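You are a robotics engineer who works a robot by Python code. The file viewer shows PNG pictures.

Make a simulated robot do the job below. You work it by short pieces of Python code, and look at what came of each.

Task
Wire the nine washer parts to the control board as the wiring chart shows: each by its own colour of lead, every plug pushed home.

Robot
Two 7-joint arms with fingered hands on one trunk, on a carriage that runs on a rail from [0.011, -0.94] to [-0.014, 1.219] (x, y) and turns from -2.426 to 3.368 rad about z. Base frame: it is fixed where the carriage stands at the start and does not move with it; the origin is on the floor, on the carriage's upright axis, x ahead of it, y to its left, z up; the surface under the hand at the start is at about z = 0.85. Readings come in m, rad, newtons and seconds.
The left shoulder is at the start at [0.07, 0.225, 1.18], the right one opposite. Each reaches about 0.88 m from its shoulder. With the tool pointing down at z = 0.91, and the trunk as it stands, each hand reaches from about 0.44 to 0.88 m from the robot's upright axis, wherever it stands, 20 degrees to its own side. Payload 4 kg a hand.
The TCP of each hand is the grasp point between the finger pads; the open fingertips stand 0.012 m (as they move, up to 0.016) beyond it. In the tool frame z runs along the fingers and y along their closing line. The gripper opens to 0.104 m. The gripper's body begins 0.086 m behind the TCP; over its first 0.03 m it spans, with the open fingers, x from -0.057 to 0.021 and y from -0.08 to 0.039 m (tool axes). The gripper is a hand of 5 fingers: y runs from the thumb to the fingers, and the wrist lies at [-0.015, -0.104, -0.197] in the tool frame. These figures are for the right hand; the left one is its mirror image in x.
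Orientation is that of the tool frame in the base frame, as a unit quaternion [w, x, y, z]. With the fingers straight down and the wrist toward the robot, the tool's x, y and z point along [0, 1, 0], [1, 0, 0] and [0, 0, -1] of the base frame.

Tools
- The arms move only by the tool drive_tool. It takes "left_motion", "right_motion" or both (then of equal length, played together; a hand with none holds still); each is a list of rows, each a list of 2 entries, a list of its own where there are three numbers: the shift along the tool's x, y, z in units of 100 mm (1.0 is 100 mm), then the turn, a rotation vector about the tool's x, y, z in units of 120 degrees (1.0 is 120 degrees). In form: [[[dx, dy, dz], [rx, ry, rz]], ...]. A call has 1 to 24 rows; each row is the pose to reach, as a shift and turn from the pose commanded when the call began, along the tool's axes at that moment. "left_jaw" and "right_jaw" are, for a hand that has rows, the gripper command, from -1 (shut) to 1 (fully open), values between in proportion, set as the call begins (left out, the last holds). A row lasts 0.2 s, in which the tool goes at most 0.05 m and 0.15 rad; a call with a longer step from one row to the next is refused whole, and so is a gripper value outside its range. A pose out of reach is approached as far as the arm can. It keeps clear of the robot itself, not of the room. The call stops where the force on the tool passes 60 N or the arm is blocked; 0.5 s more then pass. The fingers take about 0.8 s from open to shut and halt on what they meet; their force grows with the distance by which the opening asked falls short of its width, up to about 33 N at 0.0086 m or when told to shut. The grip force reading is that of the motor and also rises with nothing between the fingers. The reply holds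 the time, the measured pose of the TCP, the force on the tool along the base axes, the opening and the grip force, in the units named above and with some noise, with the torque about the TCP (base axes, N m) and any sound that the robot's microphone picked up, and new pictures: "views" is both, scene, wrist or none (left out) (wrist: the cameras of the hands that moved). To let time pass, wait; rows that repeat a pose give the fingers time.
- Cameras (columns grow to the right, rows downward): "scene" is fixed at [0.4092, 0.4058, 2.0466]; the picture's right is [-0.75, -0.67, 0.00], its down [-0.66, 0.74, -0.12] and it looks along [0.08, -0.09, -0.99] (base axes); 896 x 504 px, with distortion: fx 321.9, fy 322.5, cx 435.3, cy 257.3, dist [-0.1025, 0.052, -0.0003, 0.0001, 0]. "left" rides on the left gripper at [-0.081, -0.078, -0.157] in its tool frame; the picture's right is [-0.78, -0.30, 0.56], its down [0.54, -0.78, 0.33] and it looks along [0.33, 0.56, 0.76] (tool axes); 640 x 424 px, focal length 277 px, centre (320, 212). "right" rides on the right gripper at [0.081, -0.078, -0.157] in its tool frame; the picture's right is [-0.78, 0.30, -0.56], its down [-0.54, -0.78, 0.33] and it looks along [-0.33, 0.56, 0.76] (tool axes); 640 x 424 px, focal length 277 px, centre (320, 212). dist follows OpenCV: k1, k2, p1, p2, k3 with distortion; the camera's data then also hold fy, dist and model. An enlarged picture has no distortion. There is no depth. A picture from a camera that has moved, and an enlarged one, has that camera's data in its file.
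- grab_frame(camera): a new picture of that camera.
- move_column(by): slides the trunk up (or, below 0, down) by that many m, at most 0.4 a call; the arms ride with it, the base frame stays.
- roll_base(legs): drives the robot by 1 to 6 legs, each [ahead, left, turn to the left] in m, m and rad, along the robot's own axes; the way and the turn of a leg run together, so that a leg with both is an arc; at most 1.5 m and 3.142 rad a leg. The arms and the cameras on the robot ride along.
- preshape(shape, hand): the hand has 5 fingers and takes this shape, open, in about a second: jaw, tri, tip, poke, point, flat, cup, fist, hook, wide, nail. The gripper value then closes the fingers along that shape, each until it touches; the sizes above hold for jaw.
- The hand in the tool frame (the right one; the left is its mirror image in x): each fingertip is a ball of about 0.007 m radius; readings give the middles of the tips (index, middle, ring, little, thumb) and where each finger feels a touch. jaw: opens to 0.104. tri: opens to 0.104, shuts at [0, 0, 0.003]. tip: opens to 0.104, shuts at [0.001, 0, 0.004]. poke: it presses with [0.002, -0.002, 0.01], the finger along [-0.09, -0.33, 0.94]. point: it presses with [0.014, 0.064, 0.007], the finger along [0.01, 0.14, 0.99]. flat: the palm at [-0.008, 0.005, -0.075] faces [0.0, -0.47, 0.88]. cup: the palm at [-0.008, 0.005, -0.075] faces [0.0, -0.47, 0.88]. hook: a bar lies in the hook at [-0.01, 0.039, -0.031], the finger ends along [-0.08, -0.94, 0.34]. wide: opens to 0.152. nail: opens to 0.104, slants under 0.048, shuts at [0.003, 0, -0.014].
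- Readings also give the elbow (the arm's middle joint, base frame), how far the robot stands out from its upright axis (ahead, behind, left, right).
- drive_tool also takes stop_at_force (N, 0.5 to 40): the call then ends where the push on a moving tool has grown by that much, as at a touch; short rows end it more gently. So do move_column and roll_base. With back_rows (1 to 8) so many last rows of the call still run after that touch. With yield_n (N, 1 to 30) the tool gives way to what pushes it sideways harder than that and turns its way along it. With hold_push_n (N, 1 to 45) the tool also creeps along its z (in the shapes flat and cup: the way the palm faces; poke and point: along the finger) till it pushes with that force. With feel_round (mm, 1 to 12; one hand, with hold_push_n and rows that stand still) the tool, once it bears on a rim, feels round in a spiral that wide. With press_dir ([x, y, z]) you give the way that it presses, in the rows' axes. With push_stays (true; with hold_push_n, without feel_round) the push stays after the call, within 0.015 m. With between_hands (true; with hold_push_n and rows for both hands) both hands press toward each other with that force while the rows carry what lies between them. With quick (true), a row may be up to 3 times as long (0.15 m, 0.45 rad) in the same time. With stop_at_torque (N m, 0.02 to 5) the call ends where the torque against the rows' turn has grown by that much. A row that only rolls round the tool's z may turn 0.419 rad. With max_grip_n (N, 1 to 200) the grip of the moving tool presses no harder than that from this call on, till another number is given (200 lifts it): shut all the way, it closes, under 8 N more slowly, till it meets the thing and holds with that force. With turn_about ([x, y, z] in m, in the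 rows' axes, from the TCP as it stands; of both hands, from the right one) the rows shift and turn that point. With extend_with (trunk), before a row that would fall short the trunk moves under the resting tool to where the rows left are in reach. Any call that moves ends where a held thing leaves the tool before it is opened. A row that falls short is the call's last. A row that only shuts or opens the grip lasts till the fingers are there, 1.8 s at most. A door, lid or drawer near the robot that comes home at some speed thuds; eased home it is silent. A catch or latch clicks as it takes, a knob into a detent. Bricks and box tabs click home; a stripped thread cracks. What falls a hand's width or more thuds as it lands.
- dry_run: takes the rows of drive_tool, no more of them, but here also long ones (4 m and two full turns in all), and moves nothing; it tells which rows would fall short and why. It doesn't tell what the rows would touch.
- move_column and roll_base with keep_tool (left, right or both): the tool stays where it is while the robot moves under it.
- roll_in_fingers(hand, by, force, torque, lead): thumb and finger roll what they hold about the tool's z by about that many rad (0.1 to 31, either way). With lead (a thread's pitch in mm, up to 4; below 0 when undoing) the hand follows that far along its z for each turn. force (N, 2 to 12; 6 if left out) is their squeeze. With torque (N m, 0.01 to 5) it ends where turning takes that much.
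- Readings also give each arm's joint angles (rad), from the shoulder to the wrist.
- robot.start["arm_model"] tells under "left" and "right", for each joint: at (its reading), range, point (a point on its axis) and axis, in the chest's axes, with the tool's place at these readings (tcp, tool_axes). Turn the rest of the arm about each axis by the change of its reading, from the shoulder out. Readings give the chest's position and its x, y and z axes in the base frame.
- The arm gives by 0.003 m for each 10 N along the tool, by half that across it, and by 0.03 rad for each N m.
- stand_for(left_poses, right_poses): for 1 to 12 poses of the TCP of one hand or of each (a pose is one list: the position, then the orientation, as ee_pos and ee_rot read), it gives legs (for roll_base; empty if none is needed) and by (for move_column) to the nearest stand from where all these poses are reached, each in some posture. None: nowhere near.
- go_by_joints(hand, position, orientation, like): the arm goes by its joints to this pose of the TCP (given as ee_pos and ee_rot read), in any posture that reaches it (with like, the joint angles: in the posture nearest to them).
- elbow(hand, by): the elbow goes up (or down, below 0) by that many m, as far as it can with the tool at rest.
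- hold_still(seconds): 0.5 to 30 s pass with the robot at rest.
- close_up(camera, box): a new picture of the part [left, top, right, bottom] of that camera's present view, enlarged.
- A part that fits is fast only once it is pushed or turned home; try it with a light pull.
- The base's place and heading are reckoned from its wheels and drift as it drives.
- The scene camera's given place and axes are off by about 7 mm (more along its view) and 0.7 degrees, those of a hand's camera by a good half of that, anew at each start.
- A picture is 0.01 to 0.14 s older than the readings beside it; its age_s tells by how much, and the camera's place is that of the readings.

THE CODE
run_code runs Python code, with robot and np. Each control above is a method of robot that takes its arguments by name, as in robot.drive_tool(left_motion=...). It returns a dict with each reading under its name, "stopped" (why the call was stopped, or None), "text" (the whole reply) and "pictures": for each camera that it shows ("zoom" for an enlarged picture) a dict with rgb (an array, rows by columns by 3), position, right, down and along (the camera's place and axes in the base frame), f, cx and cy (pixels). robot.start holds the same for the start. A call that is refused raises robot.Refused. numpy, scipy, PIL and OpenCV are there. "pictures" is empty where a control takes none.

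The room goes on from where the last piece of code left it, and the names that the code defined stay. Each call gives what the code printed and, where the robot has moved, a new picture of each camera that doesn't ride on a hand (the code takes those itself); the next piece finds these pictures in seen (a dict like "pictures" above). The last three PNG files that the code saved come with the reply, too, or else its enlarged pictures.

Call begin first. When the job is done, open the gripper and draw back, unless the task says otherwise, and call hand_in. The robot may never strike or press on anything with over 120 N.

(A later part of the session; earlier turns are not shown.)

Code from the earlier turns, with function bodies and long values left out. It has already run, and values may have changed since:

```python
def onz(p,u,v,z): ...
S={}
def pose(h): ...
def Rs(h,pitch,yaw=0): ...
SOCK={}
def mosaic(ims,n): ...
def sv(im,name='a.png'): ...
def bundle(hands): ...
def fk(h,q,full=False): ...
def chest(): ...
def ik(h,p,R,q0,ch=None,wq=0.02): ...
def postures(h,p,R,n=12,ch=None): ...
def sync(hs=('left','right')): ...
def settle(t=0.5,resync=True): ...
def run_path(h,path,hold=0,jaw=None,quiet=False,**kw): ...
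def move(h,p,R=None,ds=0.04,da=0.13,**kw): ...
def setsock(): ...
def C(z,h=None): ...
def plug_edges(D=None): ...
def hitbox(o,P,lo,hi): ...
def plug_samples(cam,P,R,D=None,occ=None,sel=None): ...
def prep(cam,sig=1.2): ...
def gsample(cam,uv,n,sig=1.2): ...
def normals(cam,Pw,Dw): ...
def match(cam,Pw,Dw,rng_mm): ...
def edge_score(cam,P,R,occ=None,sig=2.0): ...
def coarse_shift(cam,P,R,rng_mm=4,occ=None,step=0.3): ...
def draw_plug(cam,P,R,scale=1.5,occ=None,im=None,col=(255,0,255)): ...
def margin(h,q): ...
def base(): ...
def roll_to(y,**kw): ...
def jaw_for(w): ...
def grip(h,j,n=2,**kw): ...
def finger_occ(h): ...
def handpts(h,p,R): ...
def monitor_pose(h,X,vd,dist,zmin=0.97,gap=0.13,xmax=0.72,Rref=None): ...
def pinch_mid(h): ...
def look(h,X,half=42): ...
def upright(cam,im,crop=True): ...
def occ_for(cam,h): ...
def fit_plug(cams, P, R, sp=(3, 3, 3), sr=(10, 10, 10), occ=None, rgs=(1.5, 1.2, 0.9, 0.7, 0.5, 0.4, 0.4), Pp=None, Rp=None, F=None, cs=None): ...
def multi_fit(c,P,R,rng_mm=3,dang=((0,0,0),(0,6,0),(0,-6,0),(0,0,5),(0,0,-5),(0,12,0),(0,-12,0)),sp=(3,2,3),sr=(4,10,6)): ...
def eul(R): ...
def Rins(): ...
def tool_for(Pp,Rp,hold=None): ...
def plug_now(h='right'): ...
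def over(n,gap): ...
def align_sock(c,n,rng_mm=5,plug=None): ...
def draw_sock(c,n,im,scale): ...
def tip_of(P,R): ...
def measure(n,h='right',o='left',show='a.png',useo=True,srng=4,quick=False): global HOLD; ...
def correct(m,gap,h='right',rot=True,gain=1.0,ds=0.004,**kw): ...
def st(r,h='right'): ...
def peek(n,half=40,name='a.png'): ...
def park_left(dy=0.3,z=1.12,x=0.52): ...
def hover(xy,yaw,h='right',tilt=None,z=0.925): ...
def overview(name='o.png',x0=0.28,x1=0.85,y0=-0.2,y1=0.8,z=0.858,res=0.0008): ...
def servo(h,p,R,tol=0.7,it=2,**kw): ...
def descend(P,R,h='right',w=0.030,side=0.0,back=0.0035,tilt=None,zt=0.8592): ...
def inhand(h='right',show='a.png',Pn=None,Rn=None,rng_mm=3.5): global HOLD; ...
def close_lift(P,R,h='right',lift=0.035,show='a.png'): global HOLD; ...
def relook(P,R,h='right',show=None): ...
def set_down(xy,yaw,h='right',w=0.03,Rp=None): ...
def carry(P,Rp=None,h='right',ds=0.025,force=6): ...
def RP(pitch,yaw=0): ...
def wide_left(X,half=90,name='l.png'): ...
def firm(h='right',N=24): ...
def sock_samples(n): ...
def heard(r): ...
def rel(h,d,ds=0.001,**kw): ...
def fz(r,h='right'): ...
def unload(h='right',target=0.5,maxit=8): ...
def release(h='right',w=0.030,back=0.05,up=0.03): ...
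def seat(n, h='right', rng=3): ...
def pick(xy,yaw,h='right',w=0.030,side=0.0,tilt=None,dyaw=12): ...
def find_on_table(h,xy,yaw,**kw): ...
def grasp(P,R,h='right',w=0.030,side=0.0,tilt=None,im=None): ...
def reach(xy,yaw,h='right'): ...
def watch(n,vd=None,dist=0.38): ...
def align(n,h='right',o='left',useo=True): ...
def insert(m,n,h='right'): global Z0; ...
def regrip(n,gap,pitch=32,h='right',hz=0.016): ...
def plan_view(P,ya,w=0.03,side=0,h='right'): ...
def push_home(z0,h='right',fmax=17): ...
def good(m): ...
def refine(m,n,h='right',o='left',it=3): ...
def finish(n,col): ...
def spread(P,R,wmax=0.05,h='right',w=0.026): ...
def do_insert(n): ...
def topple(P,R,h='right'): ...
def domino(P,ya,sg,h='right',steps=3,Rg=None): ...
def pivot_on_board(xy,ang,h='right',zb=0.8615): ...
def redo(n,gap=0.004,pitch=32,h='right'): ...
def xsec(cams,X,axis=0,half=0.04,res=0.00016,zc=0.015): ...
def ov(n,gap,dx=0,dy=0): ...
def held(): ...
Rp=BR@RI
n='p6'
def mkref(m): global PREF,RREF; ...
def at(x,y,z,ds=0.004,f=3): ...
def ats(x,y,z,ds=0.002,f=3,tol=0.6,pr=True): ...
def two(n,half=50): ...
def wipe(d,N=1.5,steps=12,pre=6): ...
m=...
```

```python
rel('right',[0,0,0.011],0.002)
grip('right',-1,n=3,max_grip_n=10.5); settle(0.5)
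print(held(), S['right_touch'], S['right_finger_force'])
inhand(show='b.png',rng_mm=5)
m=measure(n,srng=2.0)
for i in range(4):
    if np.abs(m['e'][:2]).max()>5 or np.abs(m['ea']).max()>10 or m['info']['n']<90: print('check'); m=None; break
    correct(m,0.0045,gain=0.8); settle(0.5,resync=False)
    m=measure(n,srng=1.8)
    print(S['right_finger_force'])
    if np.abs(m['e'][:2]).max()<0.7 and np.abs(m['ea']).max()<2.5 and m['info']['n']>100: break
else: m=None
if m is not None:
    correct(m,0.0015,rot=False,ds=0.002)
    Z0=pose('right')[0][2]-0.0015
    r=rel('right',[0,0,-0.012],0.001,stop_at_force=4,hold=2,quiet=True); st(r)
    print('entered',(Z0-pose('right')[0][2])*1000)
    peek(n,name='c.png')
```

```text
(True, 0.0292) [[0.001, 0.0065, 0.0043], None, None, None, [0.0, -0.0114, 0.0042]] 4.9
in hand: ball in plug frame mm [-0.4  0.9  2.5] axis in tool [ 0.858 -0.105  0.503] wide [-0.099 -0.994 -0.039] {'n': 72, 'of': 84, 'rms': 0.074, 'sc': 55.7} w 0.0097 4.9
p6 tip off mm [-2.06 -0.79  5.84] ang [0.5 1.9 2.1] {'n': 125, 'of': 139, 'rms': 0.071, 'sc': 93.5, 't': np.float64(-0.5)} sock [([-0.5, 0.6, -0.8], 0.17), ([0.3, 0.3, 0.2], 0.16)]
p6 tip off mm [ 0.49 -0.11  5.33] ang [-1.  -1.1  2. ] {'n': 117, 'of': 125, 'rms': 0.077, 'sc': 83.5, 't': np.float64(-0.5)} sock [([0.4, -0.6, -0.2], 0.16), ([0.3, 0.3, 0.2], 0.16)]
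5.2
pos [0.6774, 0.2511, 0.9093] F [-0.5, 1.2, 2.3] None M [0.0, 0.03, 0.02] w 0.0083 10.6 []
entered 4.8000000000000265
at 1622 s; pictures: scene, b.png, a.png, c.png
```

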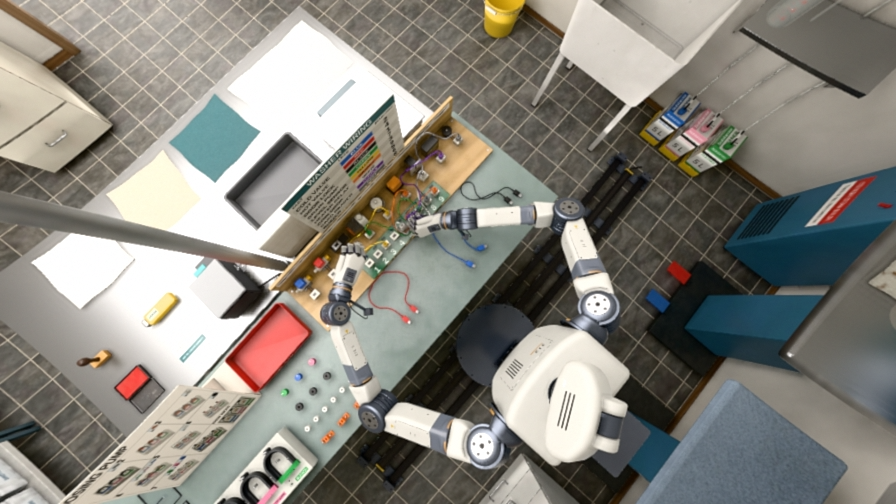

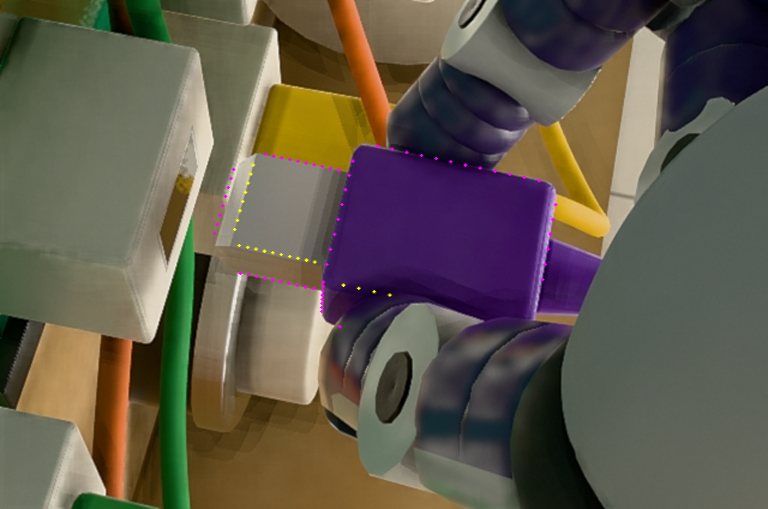

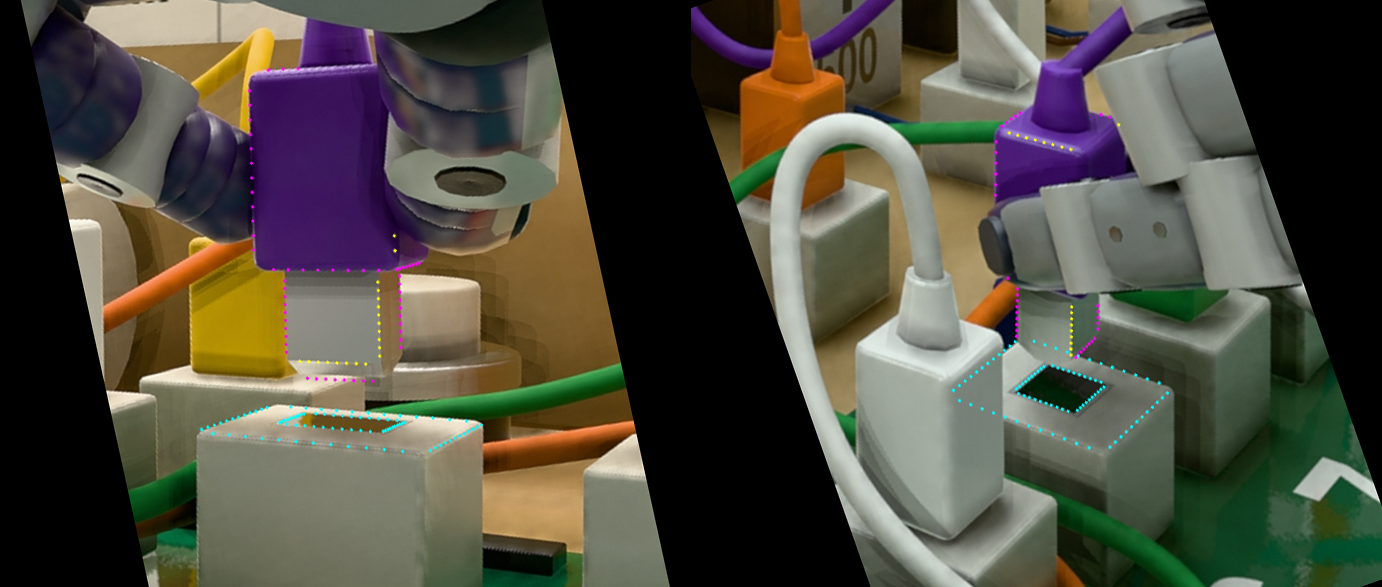

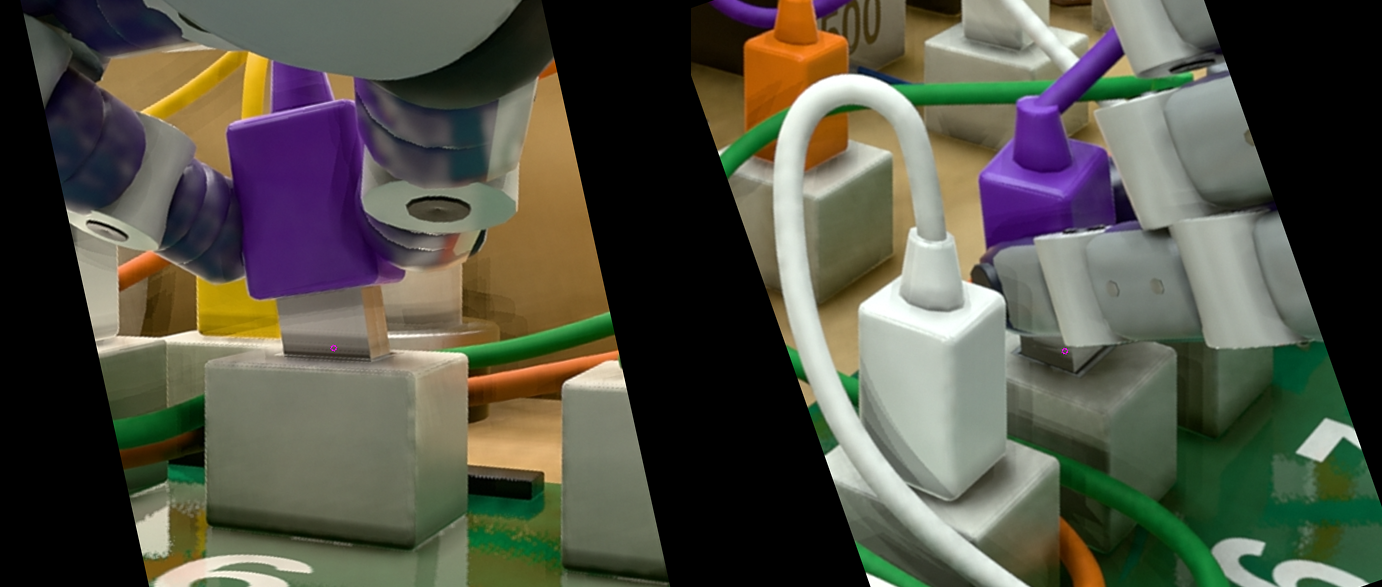

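```python
r=rel('right',[0,-0.003,0.0003],0.0007,hold=2,stop_at_force=5,quiet=True); st(r)
ims=two(n,42)
r=rel('right',[0,0,-0.005],0.0007,stop_at_force=4,hold=2,quiet=True); st(r)
print('entered',(Z0-pose('right')[0][2])*1000)
peek(n,name='c.png')
sv(mosaic(ims,2),'b.png')
```

```text
pos [0.6766, 0.2484, 0.9086] F [0.0, 2.4, 2.7] [-0.24, 1.89, 3.0] M [0.03, -0.03, 0.03] w 0.0085 10.5 []
pos [0.6762, 0.2478, 0.906] F [0.0, 1.4, 5.2] [-0.23, 2.03, 5.48] M [0.03, -0.04, 0.04] w 0.0086 10.6 []
entered 8.099999999999996
at 1626 s; pictures: scene, c.png, b.png
```

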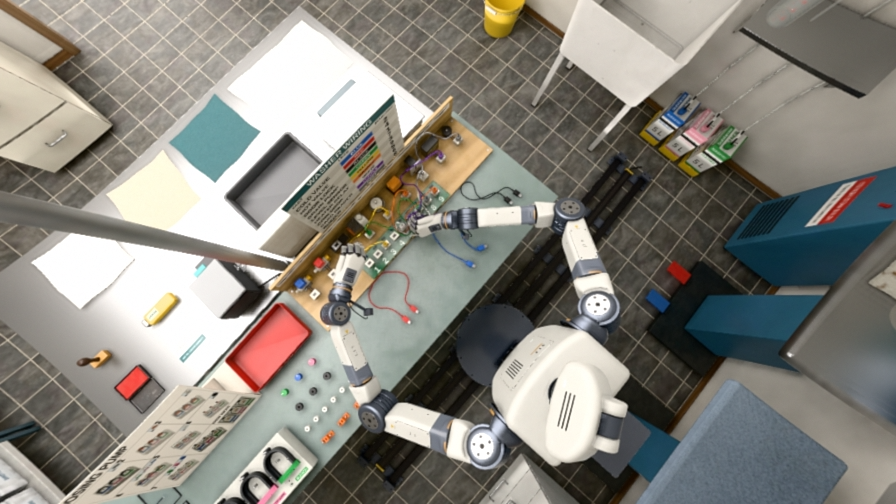

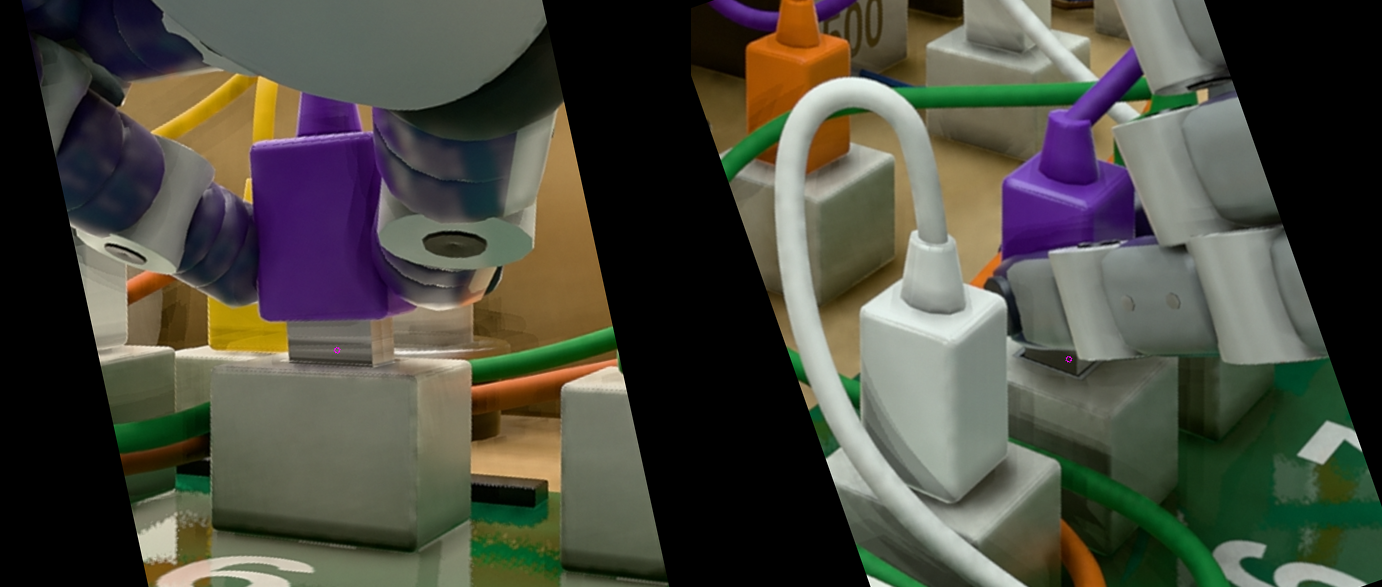

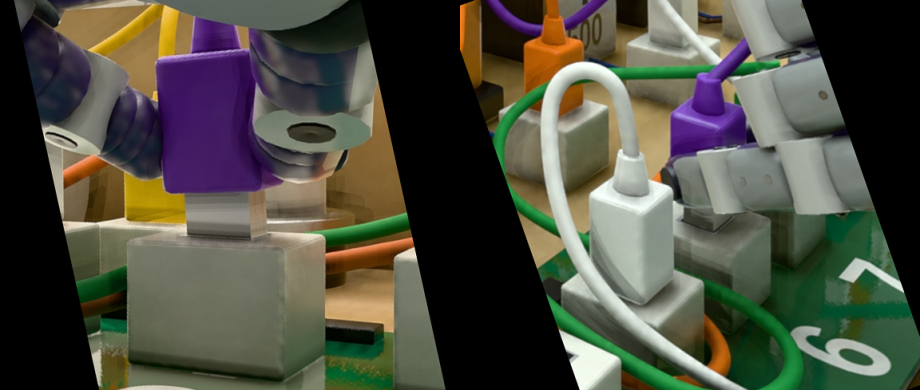

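```python
res=redo(n,gap=0.0065); print(res)
peek(n,name='c.png')
```

```text
unload 0.9064 3.01 []
  unload 0.9065 2.72 []
  unload 0.9069 2.25 []
  unload 0.9081 0.19 []
relook: ball in plug frame [-4.2  0.8  0.5] moved [ 1.2  0.6 -2. ] {'n': 75, 'of': 99, 'rms': 0.075, 'sc': 53.5}
ball-plug base mm [-0.4701 -0.8301  4.1963]
pos [0.6821, 0.2476, 0.9114] F [-0.2, -0.4, -0.3] [0.3, 0.37, -0.14] M [-0.04, 0.03, -0.01] w 0.0114 26.2 []
  push depth 0.8 F [ 0.92 -0.12  6.96] thumb dx -3.4 [] 
  push depth 2.3 F [-0.14 -1.68 10.06] thumb dx -2.4 [] 
  push depth 6.5 F [1.02 0.28 9.38] thumb dx -1.2 ['heard: snap'] 
  push depth 7.0 F [-0.04 -2.16 14.39] thumb dx -0.7 [] 
(True, np.float64(7.000000000000006))
None
at 1652 s; pictures: scene, c.png
```

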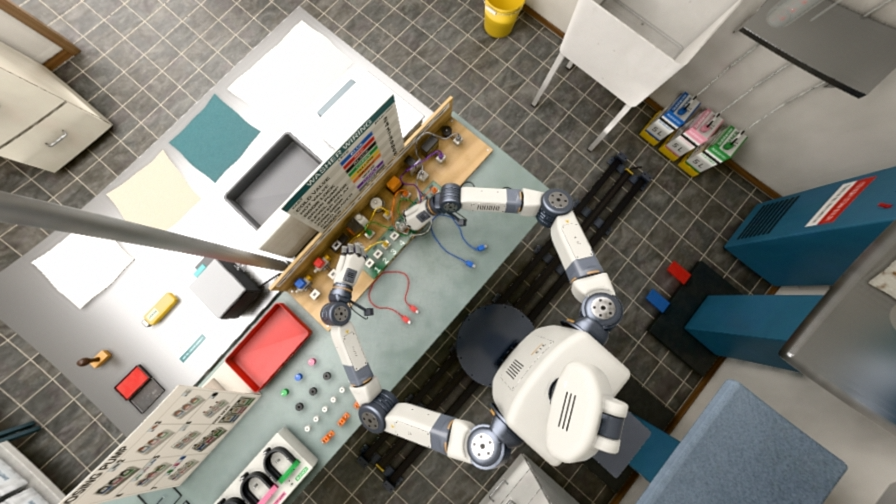

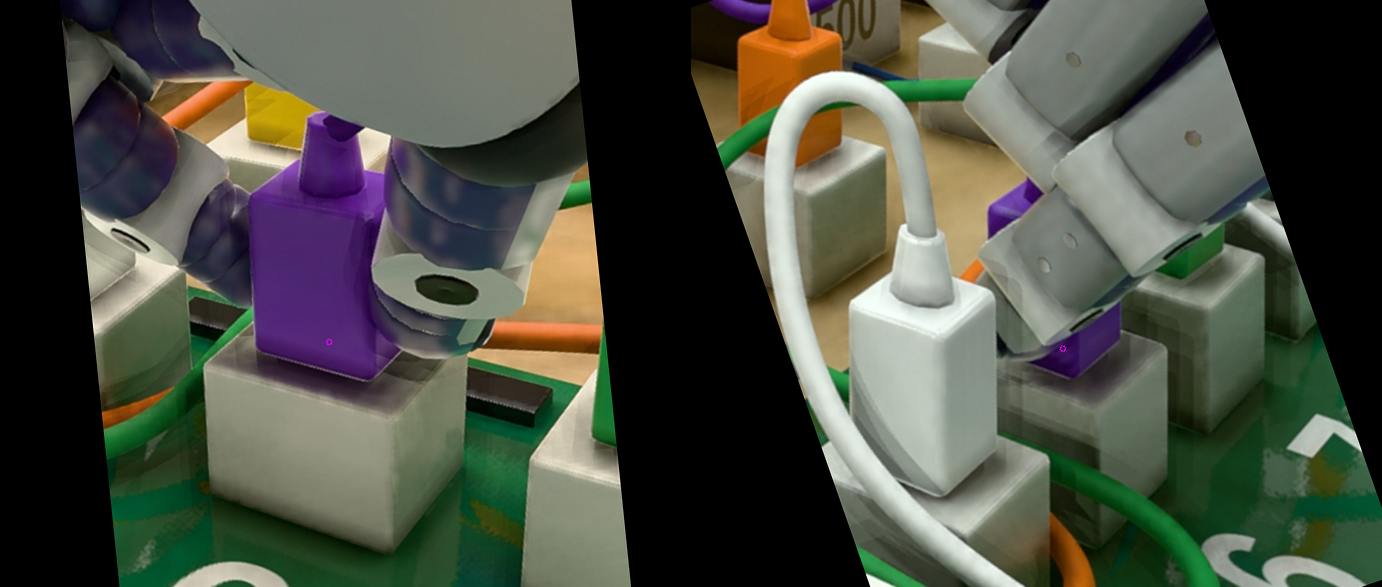

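```python
finish('p6','purple')
wide_left(SOCK[n]+[0.0,-0.04,0.04],100)
```

```text
unload 0.9051 6.03 []
  unload 0.9053 3.16 []
  unload 0.906 2.02 []
p6 seat: plug offset mm [-0.1  0.2 -0.1] {'n': 65, 'of': 76, 'rms': 0.08, 'sc': 48.2} 0.17
p6 seat: plug offset mm [0.2 0.1 0.3] {'n': 61, 'of': 70, 'rms': 0.105, 'sc': 37.4} 0.09
at 1663 s; pictures: scene, a.png, l.png
```

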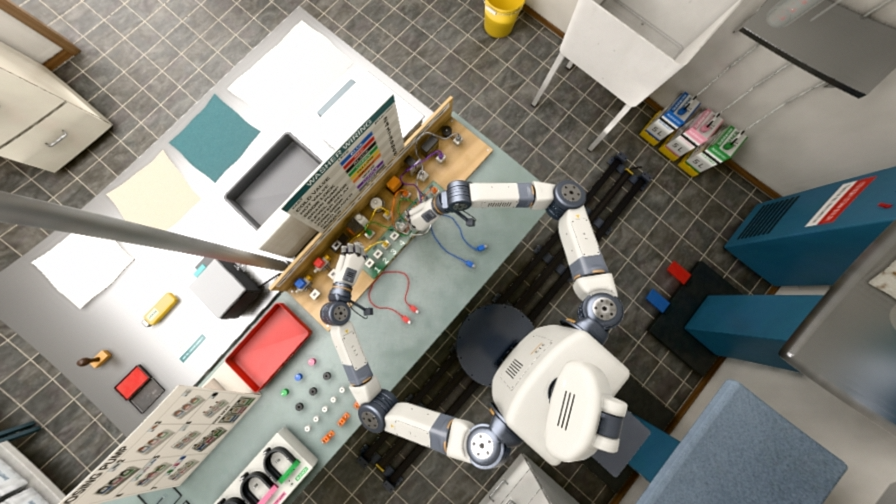

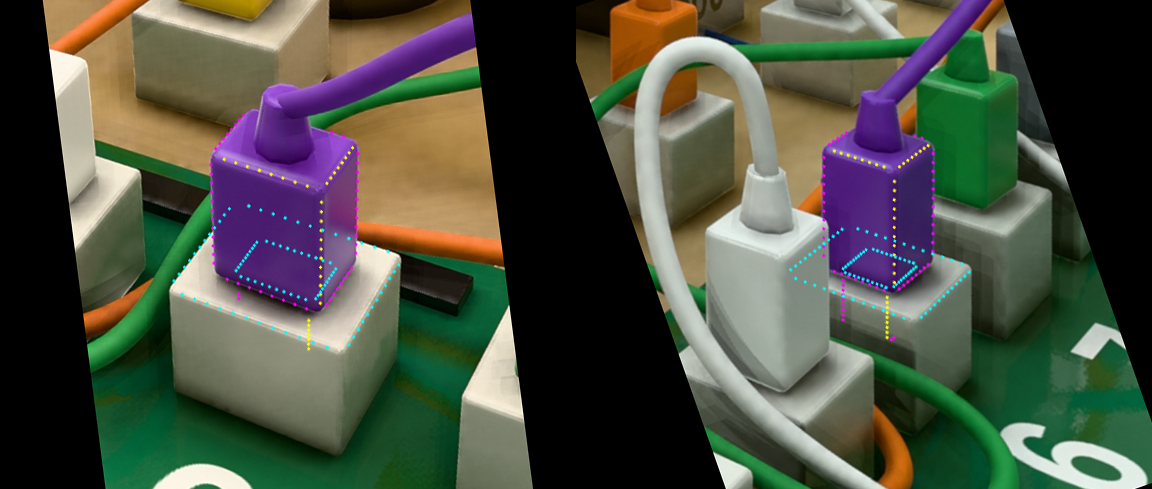

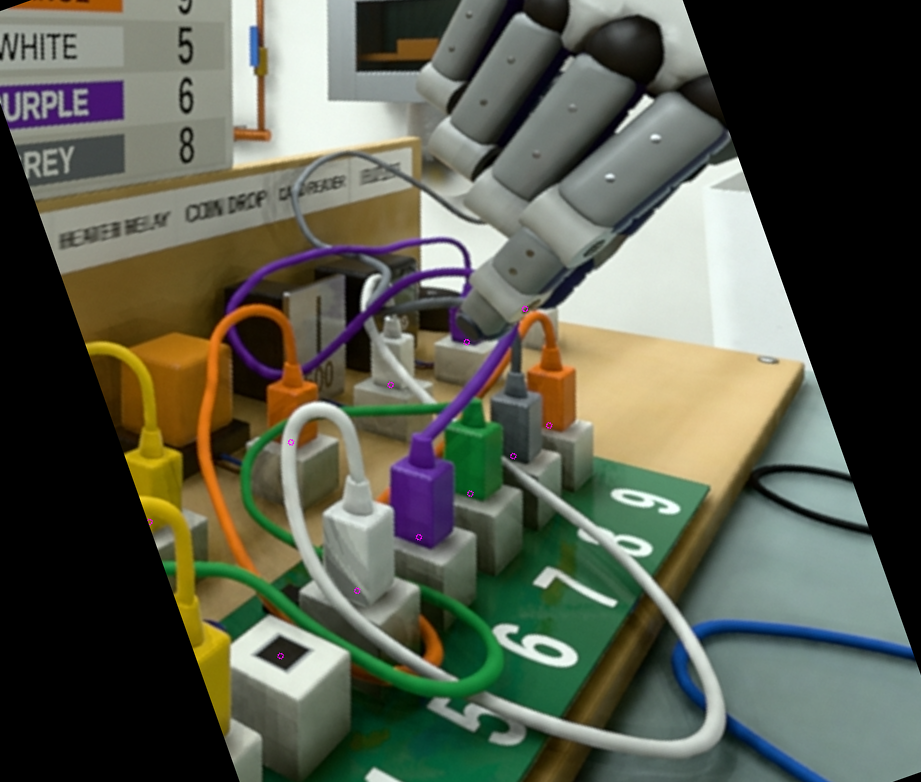

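```python
p,R=pose('right')
move('right',p+[-0.03,0,0.05],R)
move('right',np.array([0.50,0.22,1.06]),Rs('right',50))
park_left(dy=0.27,x=0.45,z=1.15)
roll_to(0.62)
sc=robot.grab_frame(camera='scene')['pictures']['scene']
for nm,uv in [('pole',(290,265)),('tray',(283,302)),('tray2',(310,333)),('tray3',(226,358)),('signfoot',(258,398)),('signtop',(182,384)),('cab',(520,455)),('box',(262,292))]:
    print(nm,[np.round(onz(sc,*uv,z),2) for z in (0.85,1.0,1.2)])
print(S['left_elbow'],S['left_ee_pos'])
overview(y0=0.1,y1=1.1)
```

```text
pole [array([0.9 , 0.69, 0.85]), array([0.84, 0.65, 1.  ]), array([0.76, 0.6 , 1.2 ])]
tray [array([0.82, 0.8 , 0.85]), array([0.77, 0.75, 1.  ]), array([0.7 , 0.69, 1.2 ])]
tray2 [array([0.67, 0.82, 0.85]), array([0.63, 0.76, 1.  ]), array([0.59, 0.7 , 1.2 ])]
tray3 [array([0.84, 1.1 , 0.85]), array([0.79, 1.02, 1.  ]), array([0.71, 0.9 , 1.2 ])]
signfoot [array([0.65, 1.12, 0.85]), array([0.62, 1.03, 1.  ]), array([0.58, 0.91, 1.2 ])]
signtop [array([0.9 , 1.29, 0.85]), array([0.84, 1.18, 1.  ]), array([0.75, 1.03, 1.2 ])]
cab [array([-0.2 ,  0.63,  0.85]), array([-0.12,  0.6 ,  1.  ]), array([-0.02,  0.56,  1.2 ])]
box [array([0.91, 0.83, 0.85]), array([0.85, 0.78, 1.  ]), array([0.76, 0.71, 1.2 ])]
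[0.0325, 1.1754, 1.2697] [0.443, 0.8892, 1.1488]
at 1672 s; pictures: scene, o.png
```

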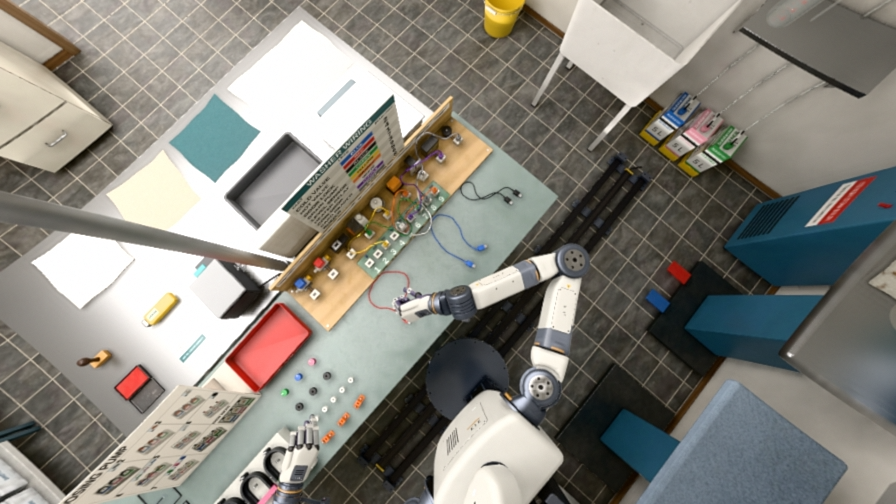

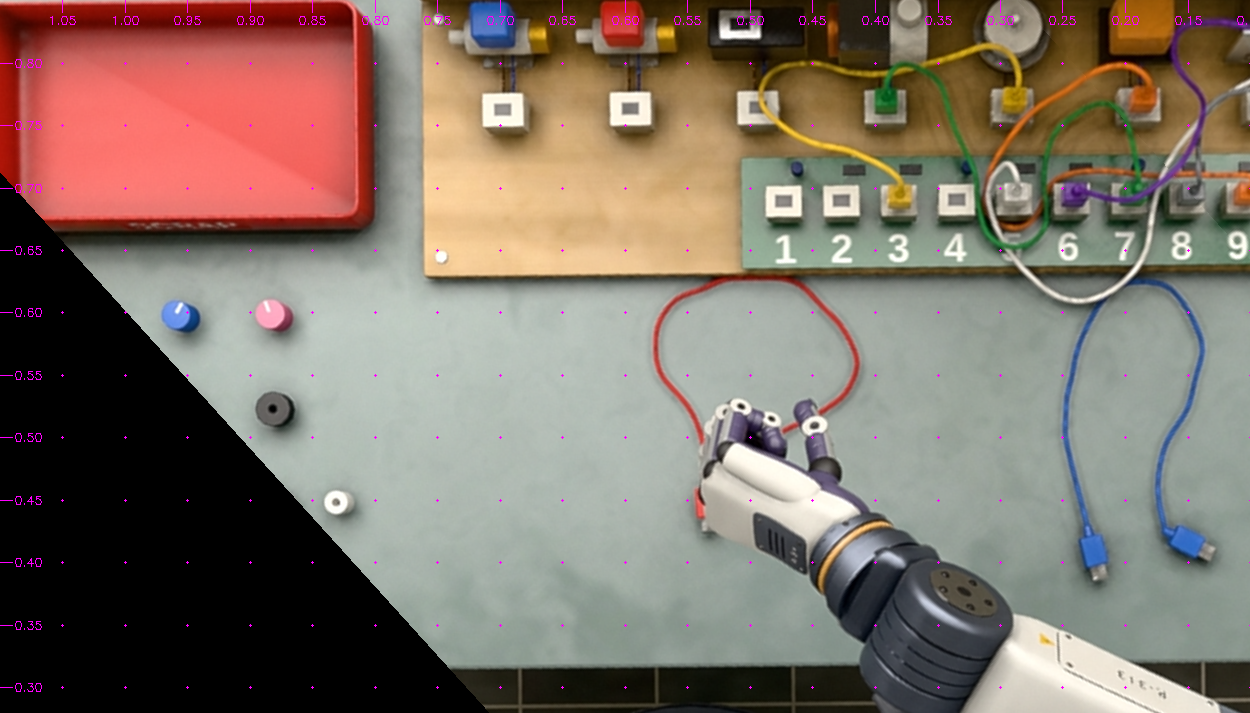

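```python
roll_to(0.68)
ok=pick((0.447,0.535),0)
print(ok,held())
```

```text
plug [0.4445 0.5351 0.8561] yaw 4.5 [-175.5    0.8    0.2] {'n': 105, 'of': 109, 'rms': 0.075, 'sc': 72.3} 0.144
ball mid - plug (along back, side, up) mm [0.9 0.  4.7] ballz 0.8608 True touch [4] [0.3, 0.8, 0.0]
relook: ball in plug frame [-2.3 -0.6  3.6] moved [-1.3 -0.7  1.1] {'n': 99, 'of': 110, 'rms': 0.077, 'sc': 67.3}
in hand: ball in plug frame mm [-2.8 -0.4  4.6] axis in tool [ 0.776 -0.016  0.63 ] wide [-0.007 -1.    -0.017] {'n': 70, 'of': 83, 'rms': 0.07, 'sc': 55.8} w 0.0143 10.9
True (True, 0.0274)
at 1691 s; pictures: scene, b.png
```

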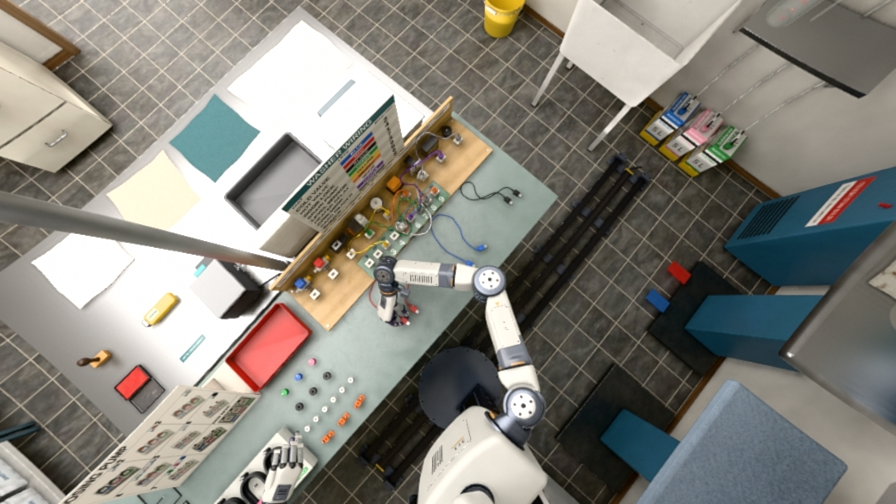

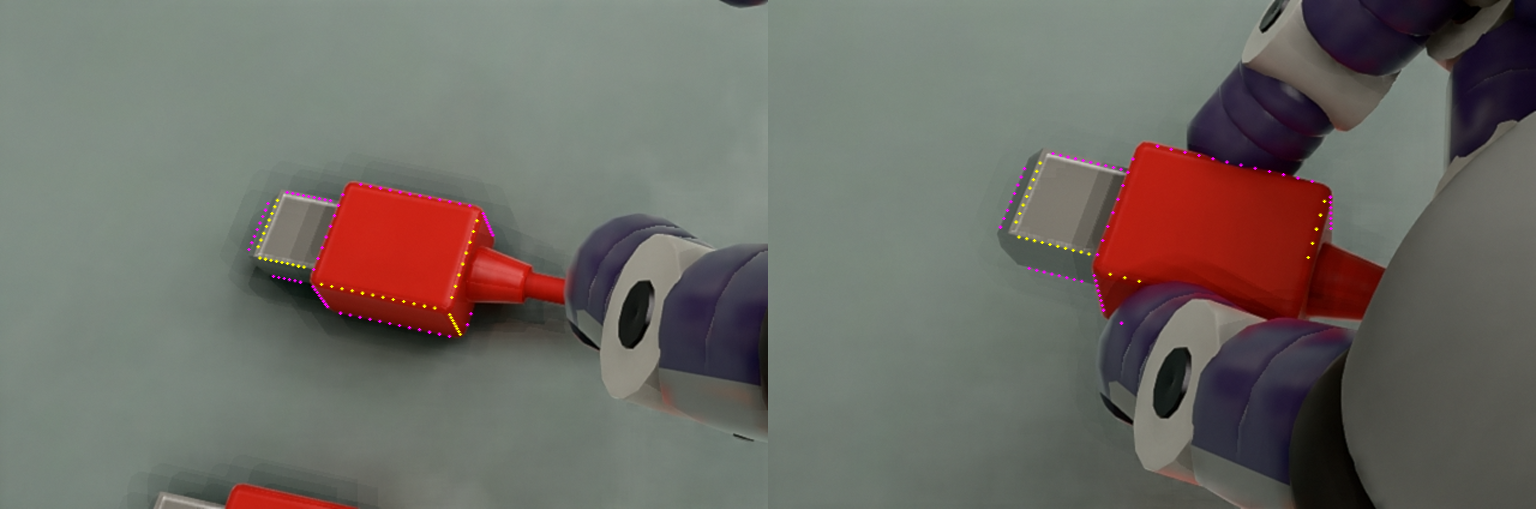

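```python
n='hot'
carry(np.array([0.47,0.55,0.96]),RP(20))
carry(np.array([0.57,0.59,1.02]),RP(90))
carry(np.array([0.68,0.595,0.97]),Rp,force=None,ds=0.02)
carry(over(n,0.04),Rp,force=None,ds=0.015)
overview(y0=0.1,y1=0.9)
watch(n)
print(S['left_elbow'])
wide_left(SOCK[n]+[-0.03,-0.03,0.03],110)
peek(n,half=70)
```

```text
monitor (0, -30, 40) [0.729  0.7771 1.0256] [ 1.27  0.66 -1.35  1.23 -0.64  0.5   1.3 ]
[0.3169, 1.0653, 1.058]
at 1708 s; pictures: scene, o.png, l.png, a.png
```

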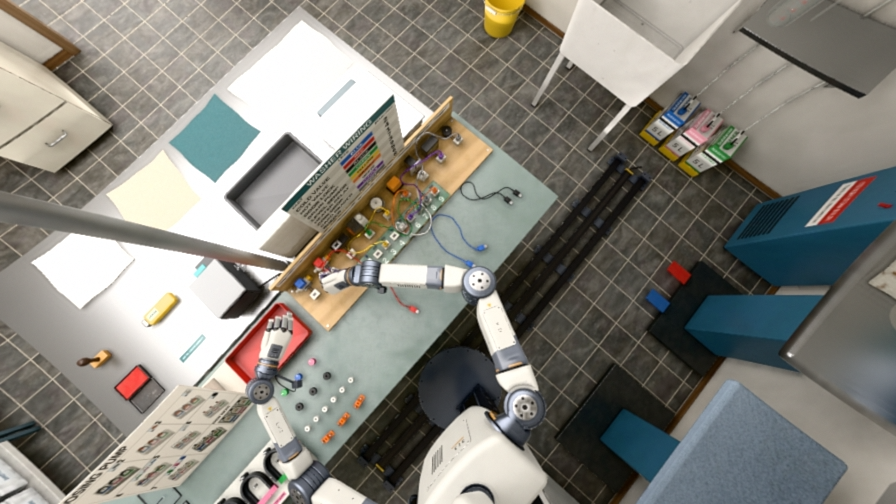

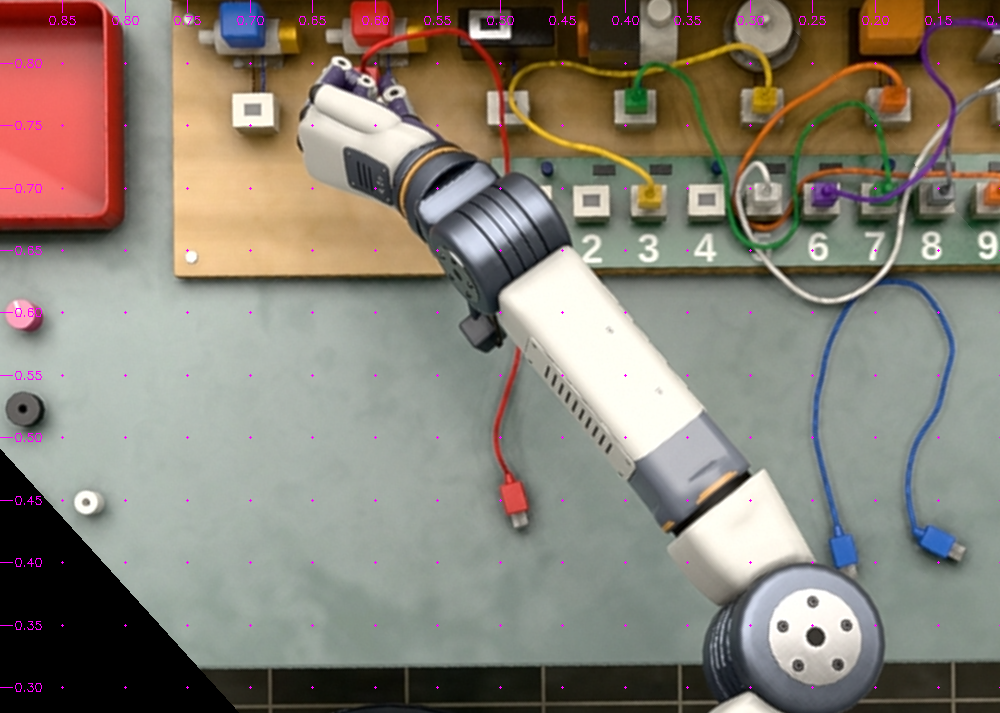

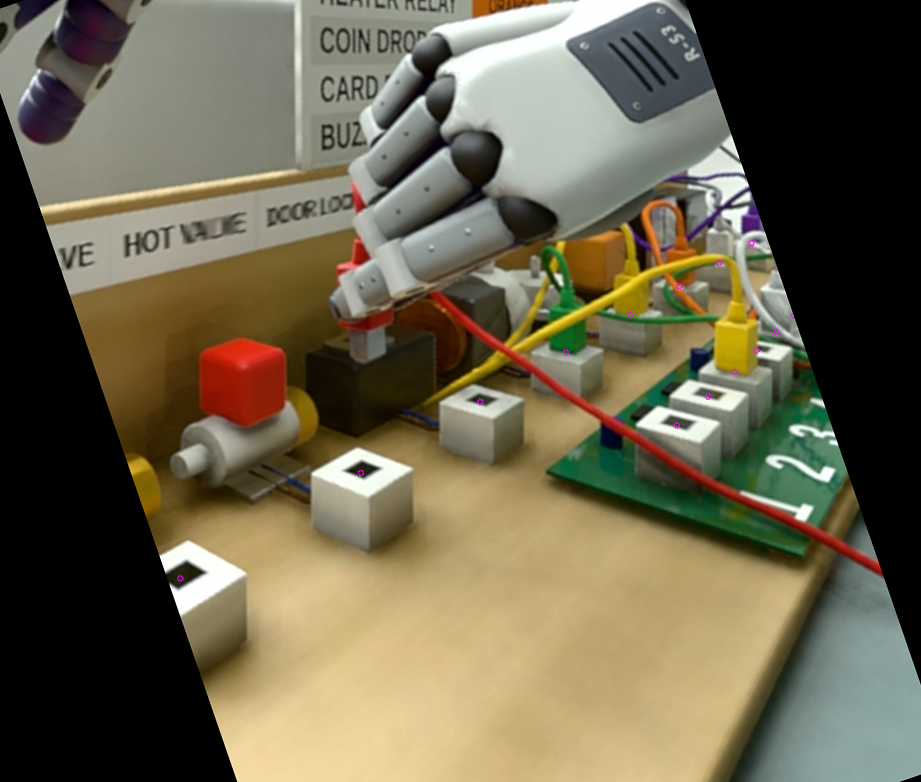

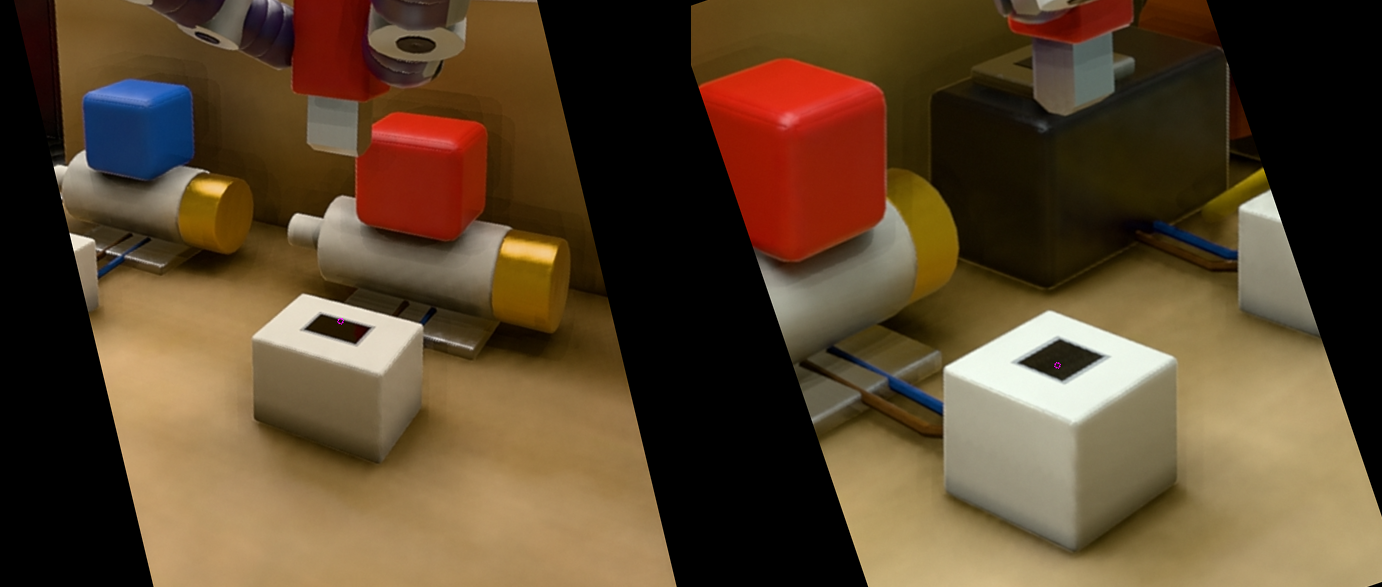

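```python
m=do_insert('hot')
```

```text
in hand: ball in plug frame mm [-3.6  0.   4. ] axis in tool [ 0.8   -0.001  0.601] wide [ 0.005 -1.    -0.008] {'n': 80, 'of': 90, 'rms': 0.089, 'sc': 56.8} w 0.0143 10.5
hot tip off mm [-0.81 -1.27 12.74] ang [-0.7  0.6 -2. ] {'n': 117, 'of': 144, 'rms': 0.096, 'sc': 87.0, 't': np.float64(-1.0)} sock [([-0.5, 0.3, -1.5], 0.23), ([-0.3, -0.4, 0.9], 0.22)]
hot tip off mm [ 0.38 -0.39  5.24] ang [-0.3  0.3  1.7] {'n': 135, 'of': 155, 'rms': 0.093, 'sc': 93.9, 't': np.float64(-0.5)} sock [([-0.5, 0.1, -1.7], 0.21), ([-0.3, -0.3, 0.9], 0.2)]
pos [0.749, 0.5931, 0.9021] F [0.2, -1.4, 0.8] None M [-0.03, -0.04, -0.03] w 0.0129 23.9 []
entered 8.2
  push depth 10.5 F [-1.1  -1.63  9.85] thumb dx -1.2 [] 
  push depth 13.1 F [ 1.33 -1.23 10.75] thumb dx 0.2 ['heard: snap'] 
  push depth 14.8 F [-0.43 -1.57 13.92] thumb dx 0.2 [] 
(True, np.float64(14.800000000000146))
at 1722 s; pictures: scene, b.png, a.png, c.png
```

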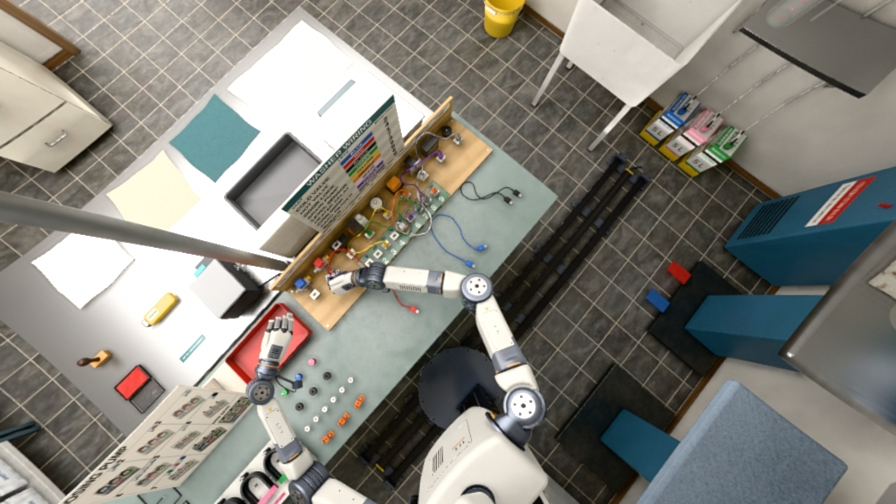

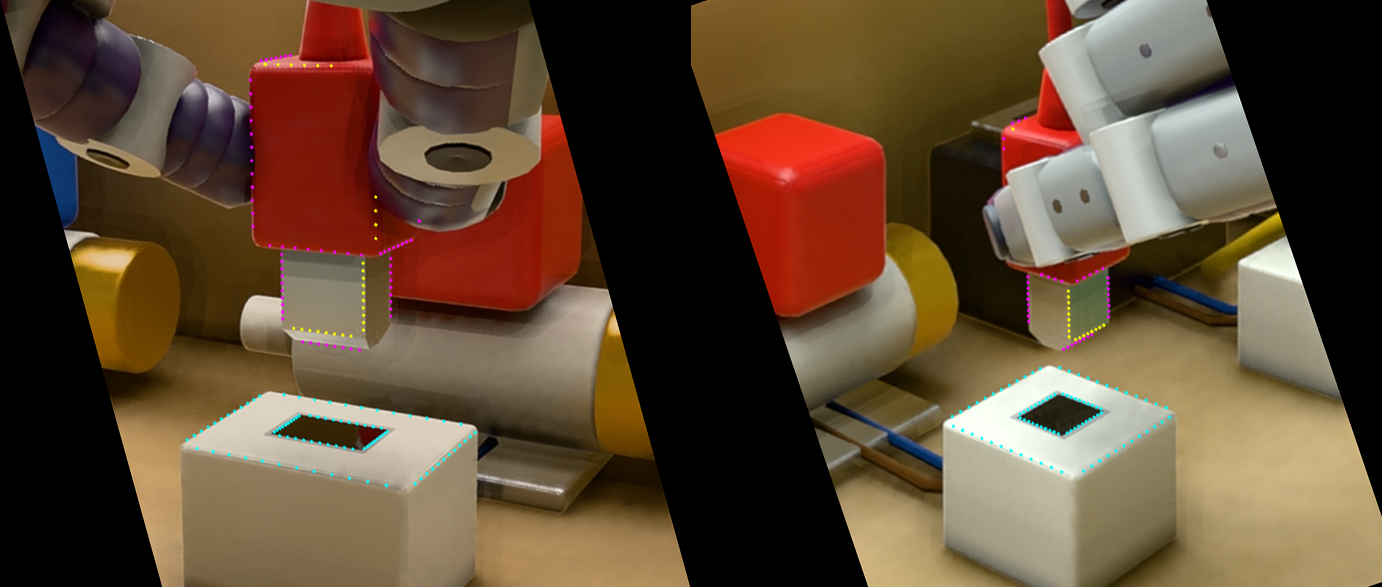

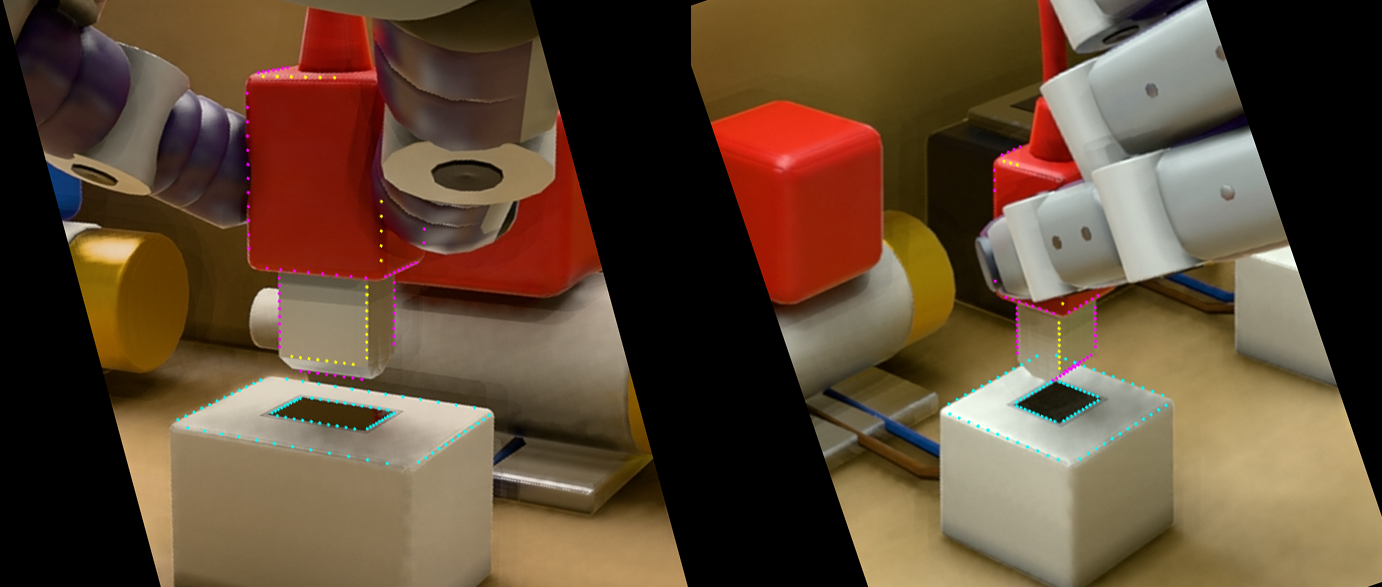

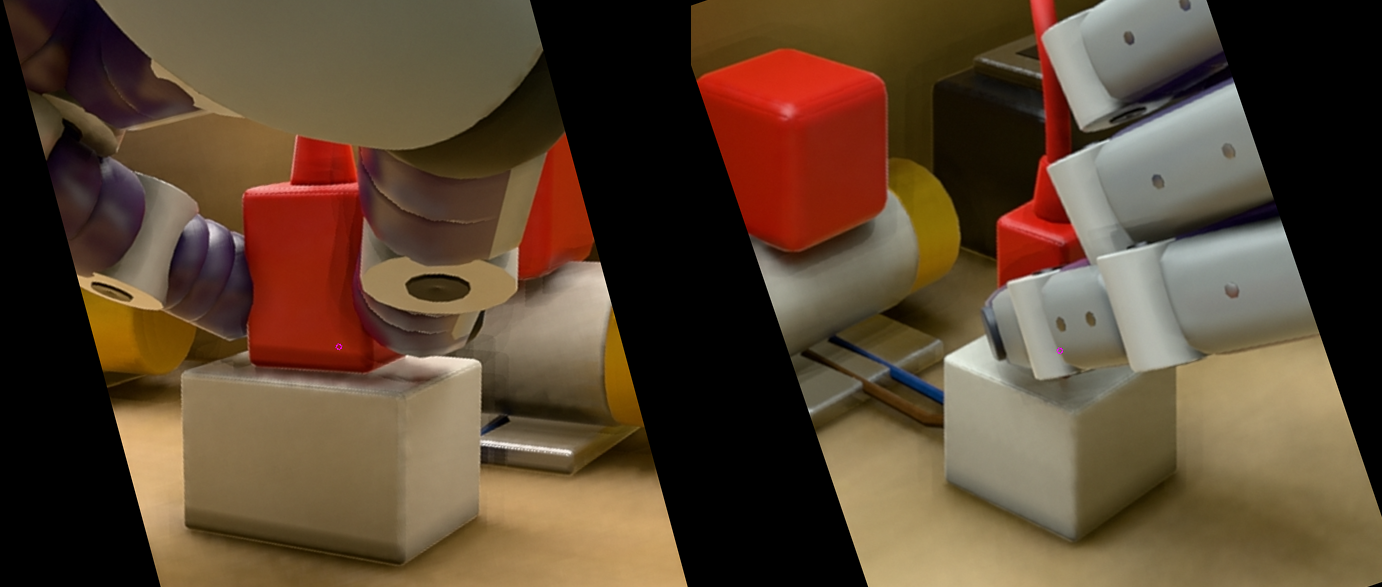

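```python
finish('hot','red')
p,R=pose('right')
move('right',p+[-0.05,0,0.06],R)
move('right',np.array([0.52,0.52,1.06]),R)
park_left(dy=0.27,x=0.45,z=1.15)
roll_to(0.60)
ok=pick((0.450,0.488),15)
print(ok,held())
```

```text
unload 0.896 8.35 []
  unload 0.8979 4.11 []
  unload 0.8982 1.58 []
hot seat: plug offset mm [-0.   0.3  0.1] {'n': 57, 'of': 78, 'rms': 0.086, 'sc': 44.5} 0.16
hot seat: plug offset mm [-0.  -0.   0.3] {'n': 58, 'of': 72, 'rms': 0.078, 'sc': 43.5} 0.15
plug [0.4483 0.489  0.856 ] yaw 14.3 [-165.7    0.6   -0.6] {'n': 99, 'of': 107, 'rms': 0.074, 'sc': 71.5} 0.132
ball mid - plug (along back, side, up) mm [2.6 0.5 2.5] ballz 0.8585 True touch [4] [-0.1, -0.5, 2.0]
relook: ball in plug frame [-3.  -1.5  1.3] moved [-0.1 -1.1  1.2] {'n': 99, 'of': 113, 'rms': 0.084, 'sc': 65.7}
in hand: ball in plug frame mm [-1.8  0.3  3.6] axis in tool [0.767 0.008 0.642] wide [ 0.033 -0.999 -0.027] {'n': 74, 'of': 85, 'rms': 0.082, 'sc': 55.5} w 0.0148 10.7
True (True, 0.0288)
at 1758 s; pictures: scene, a.png, b.png
```

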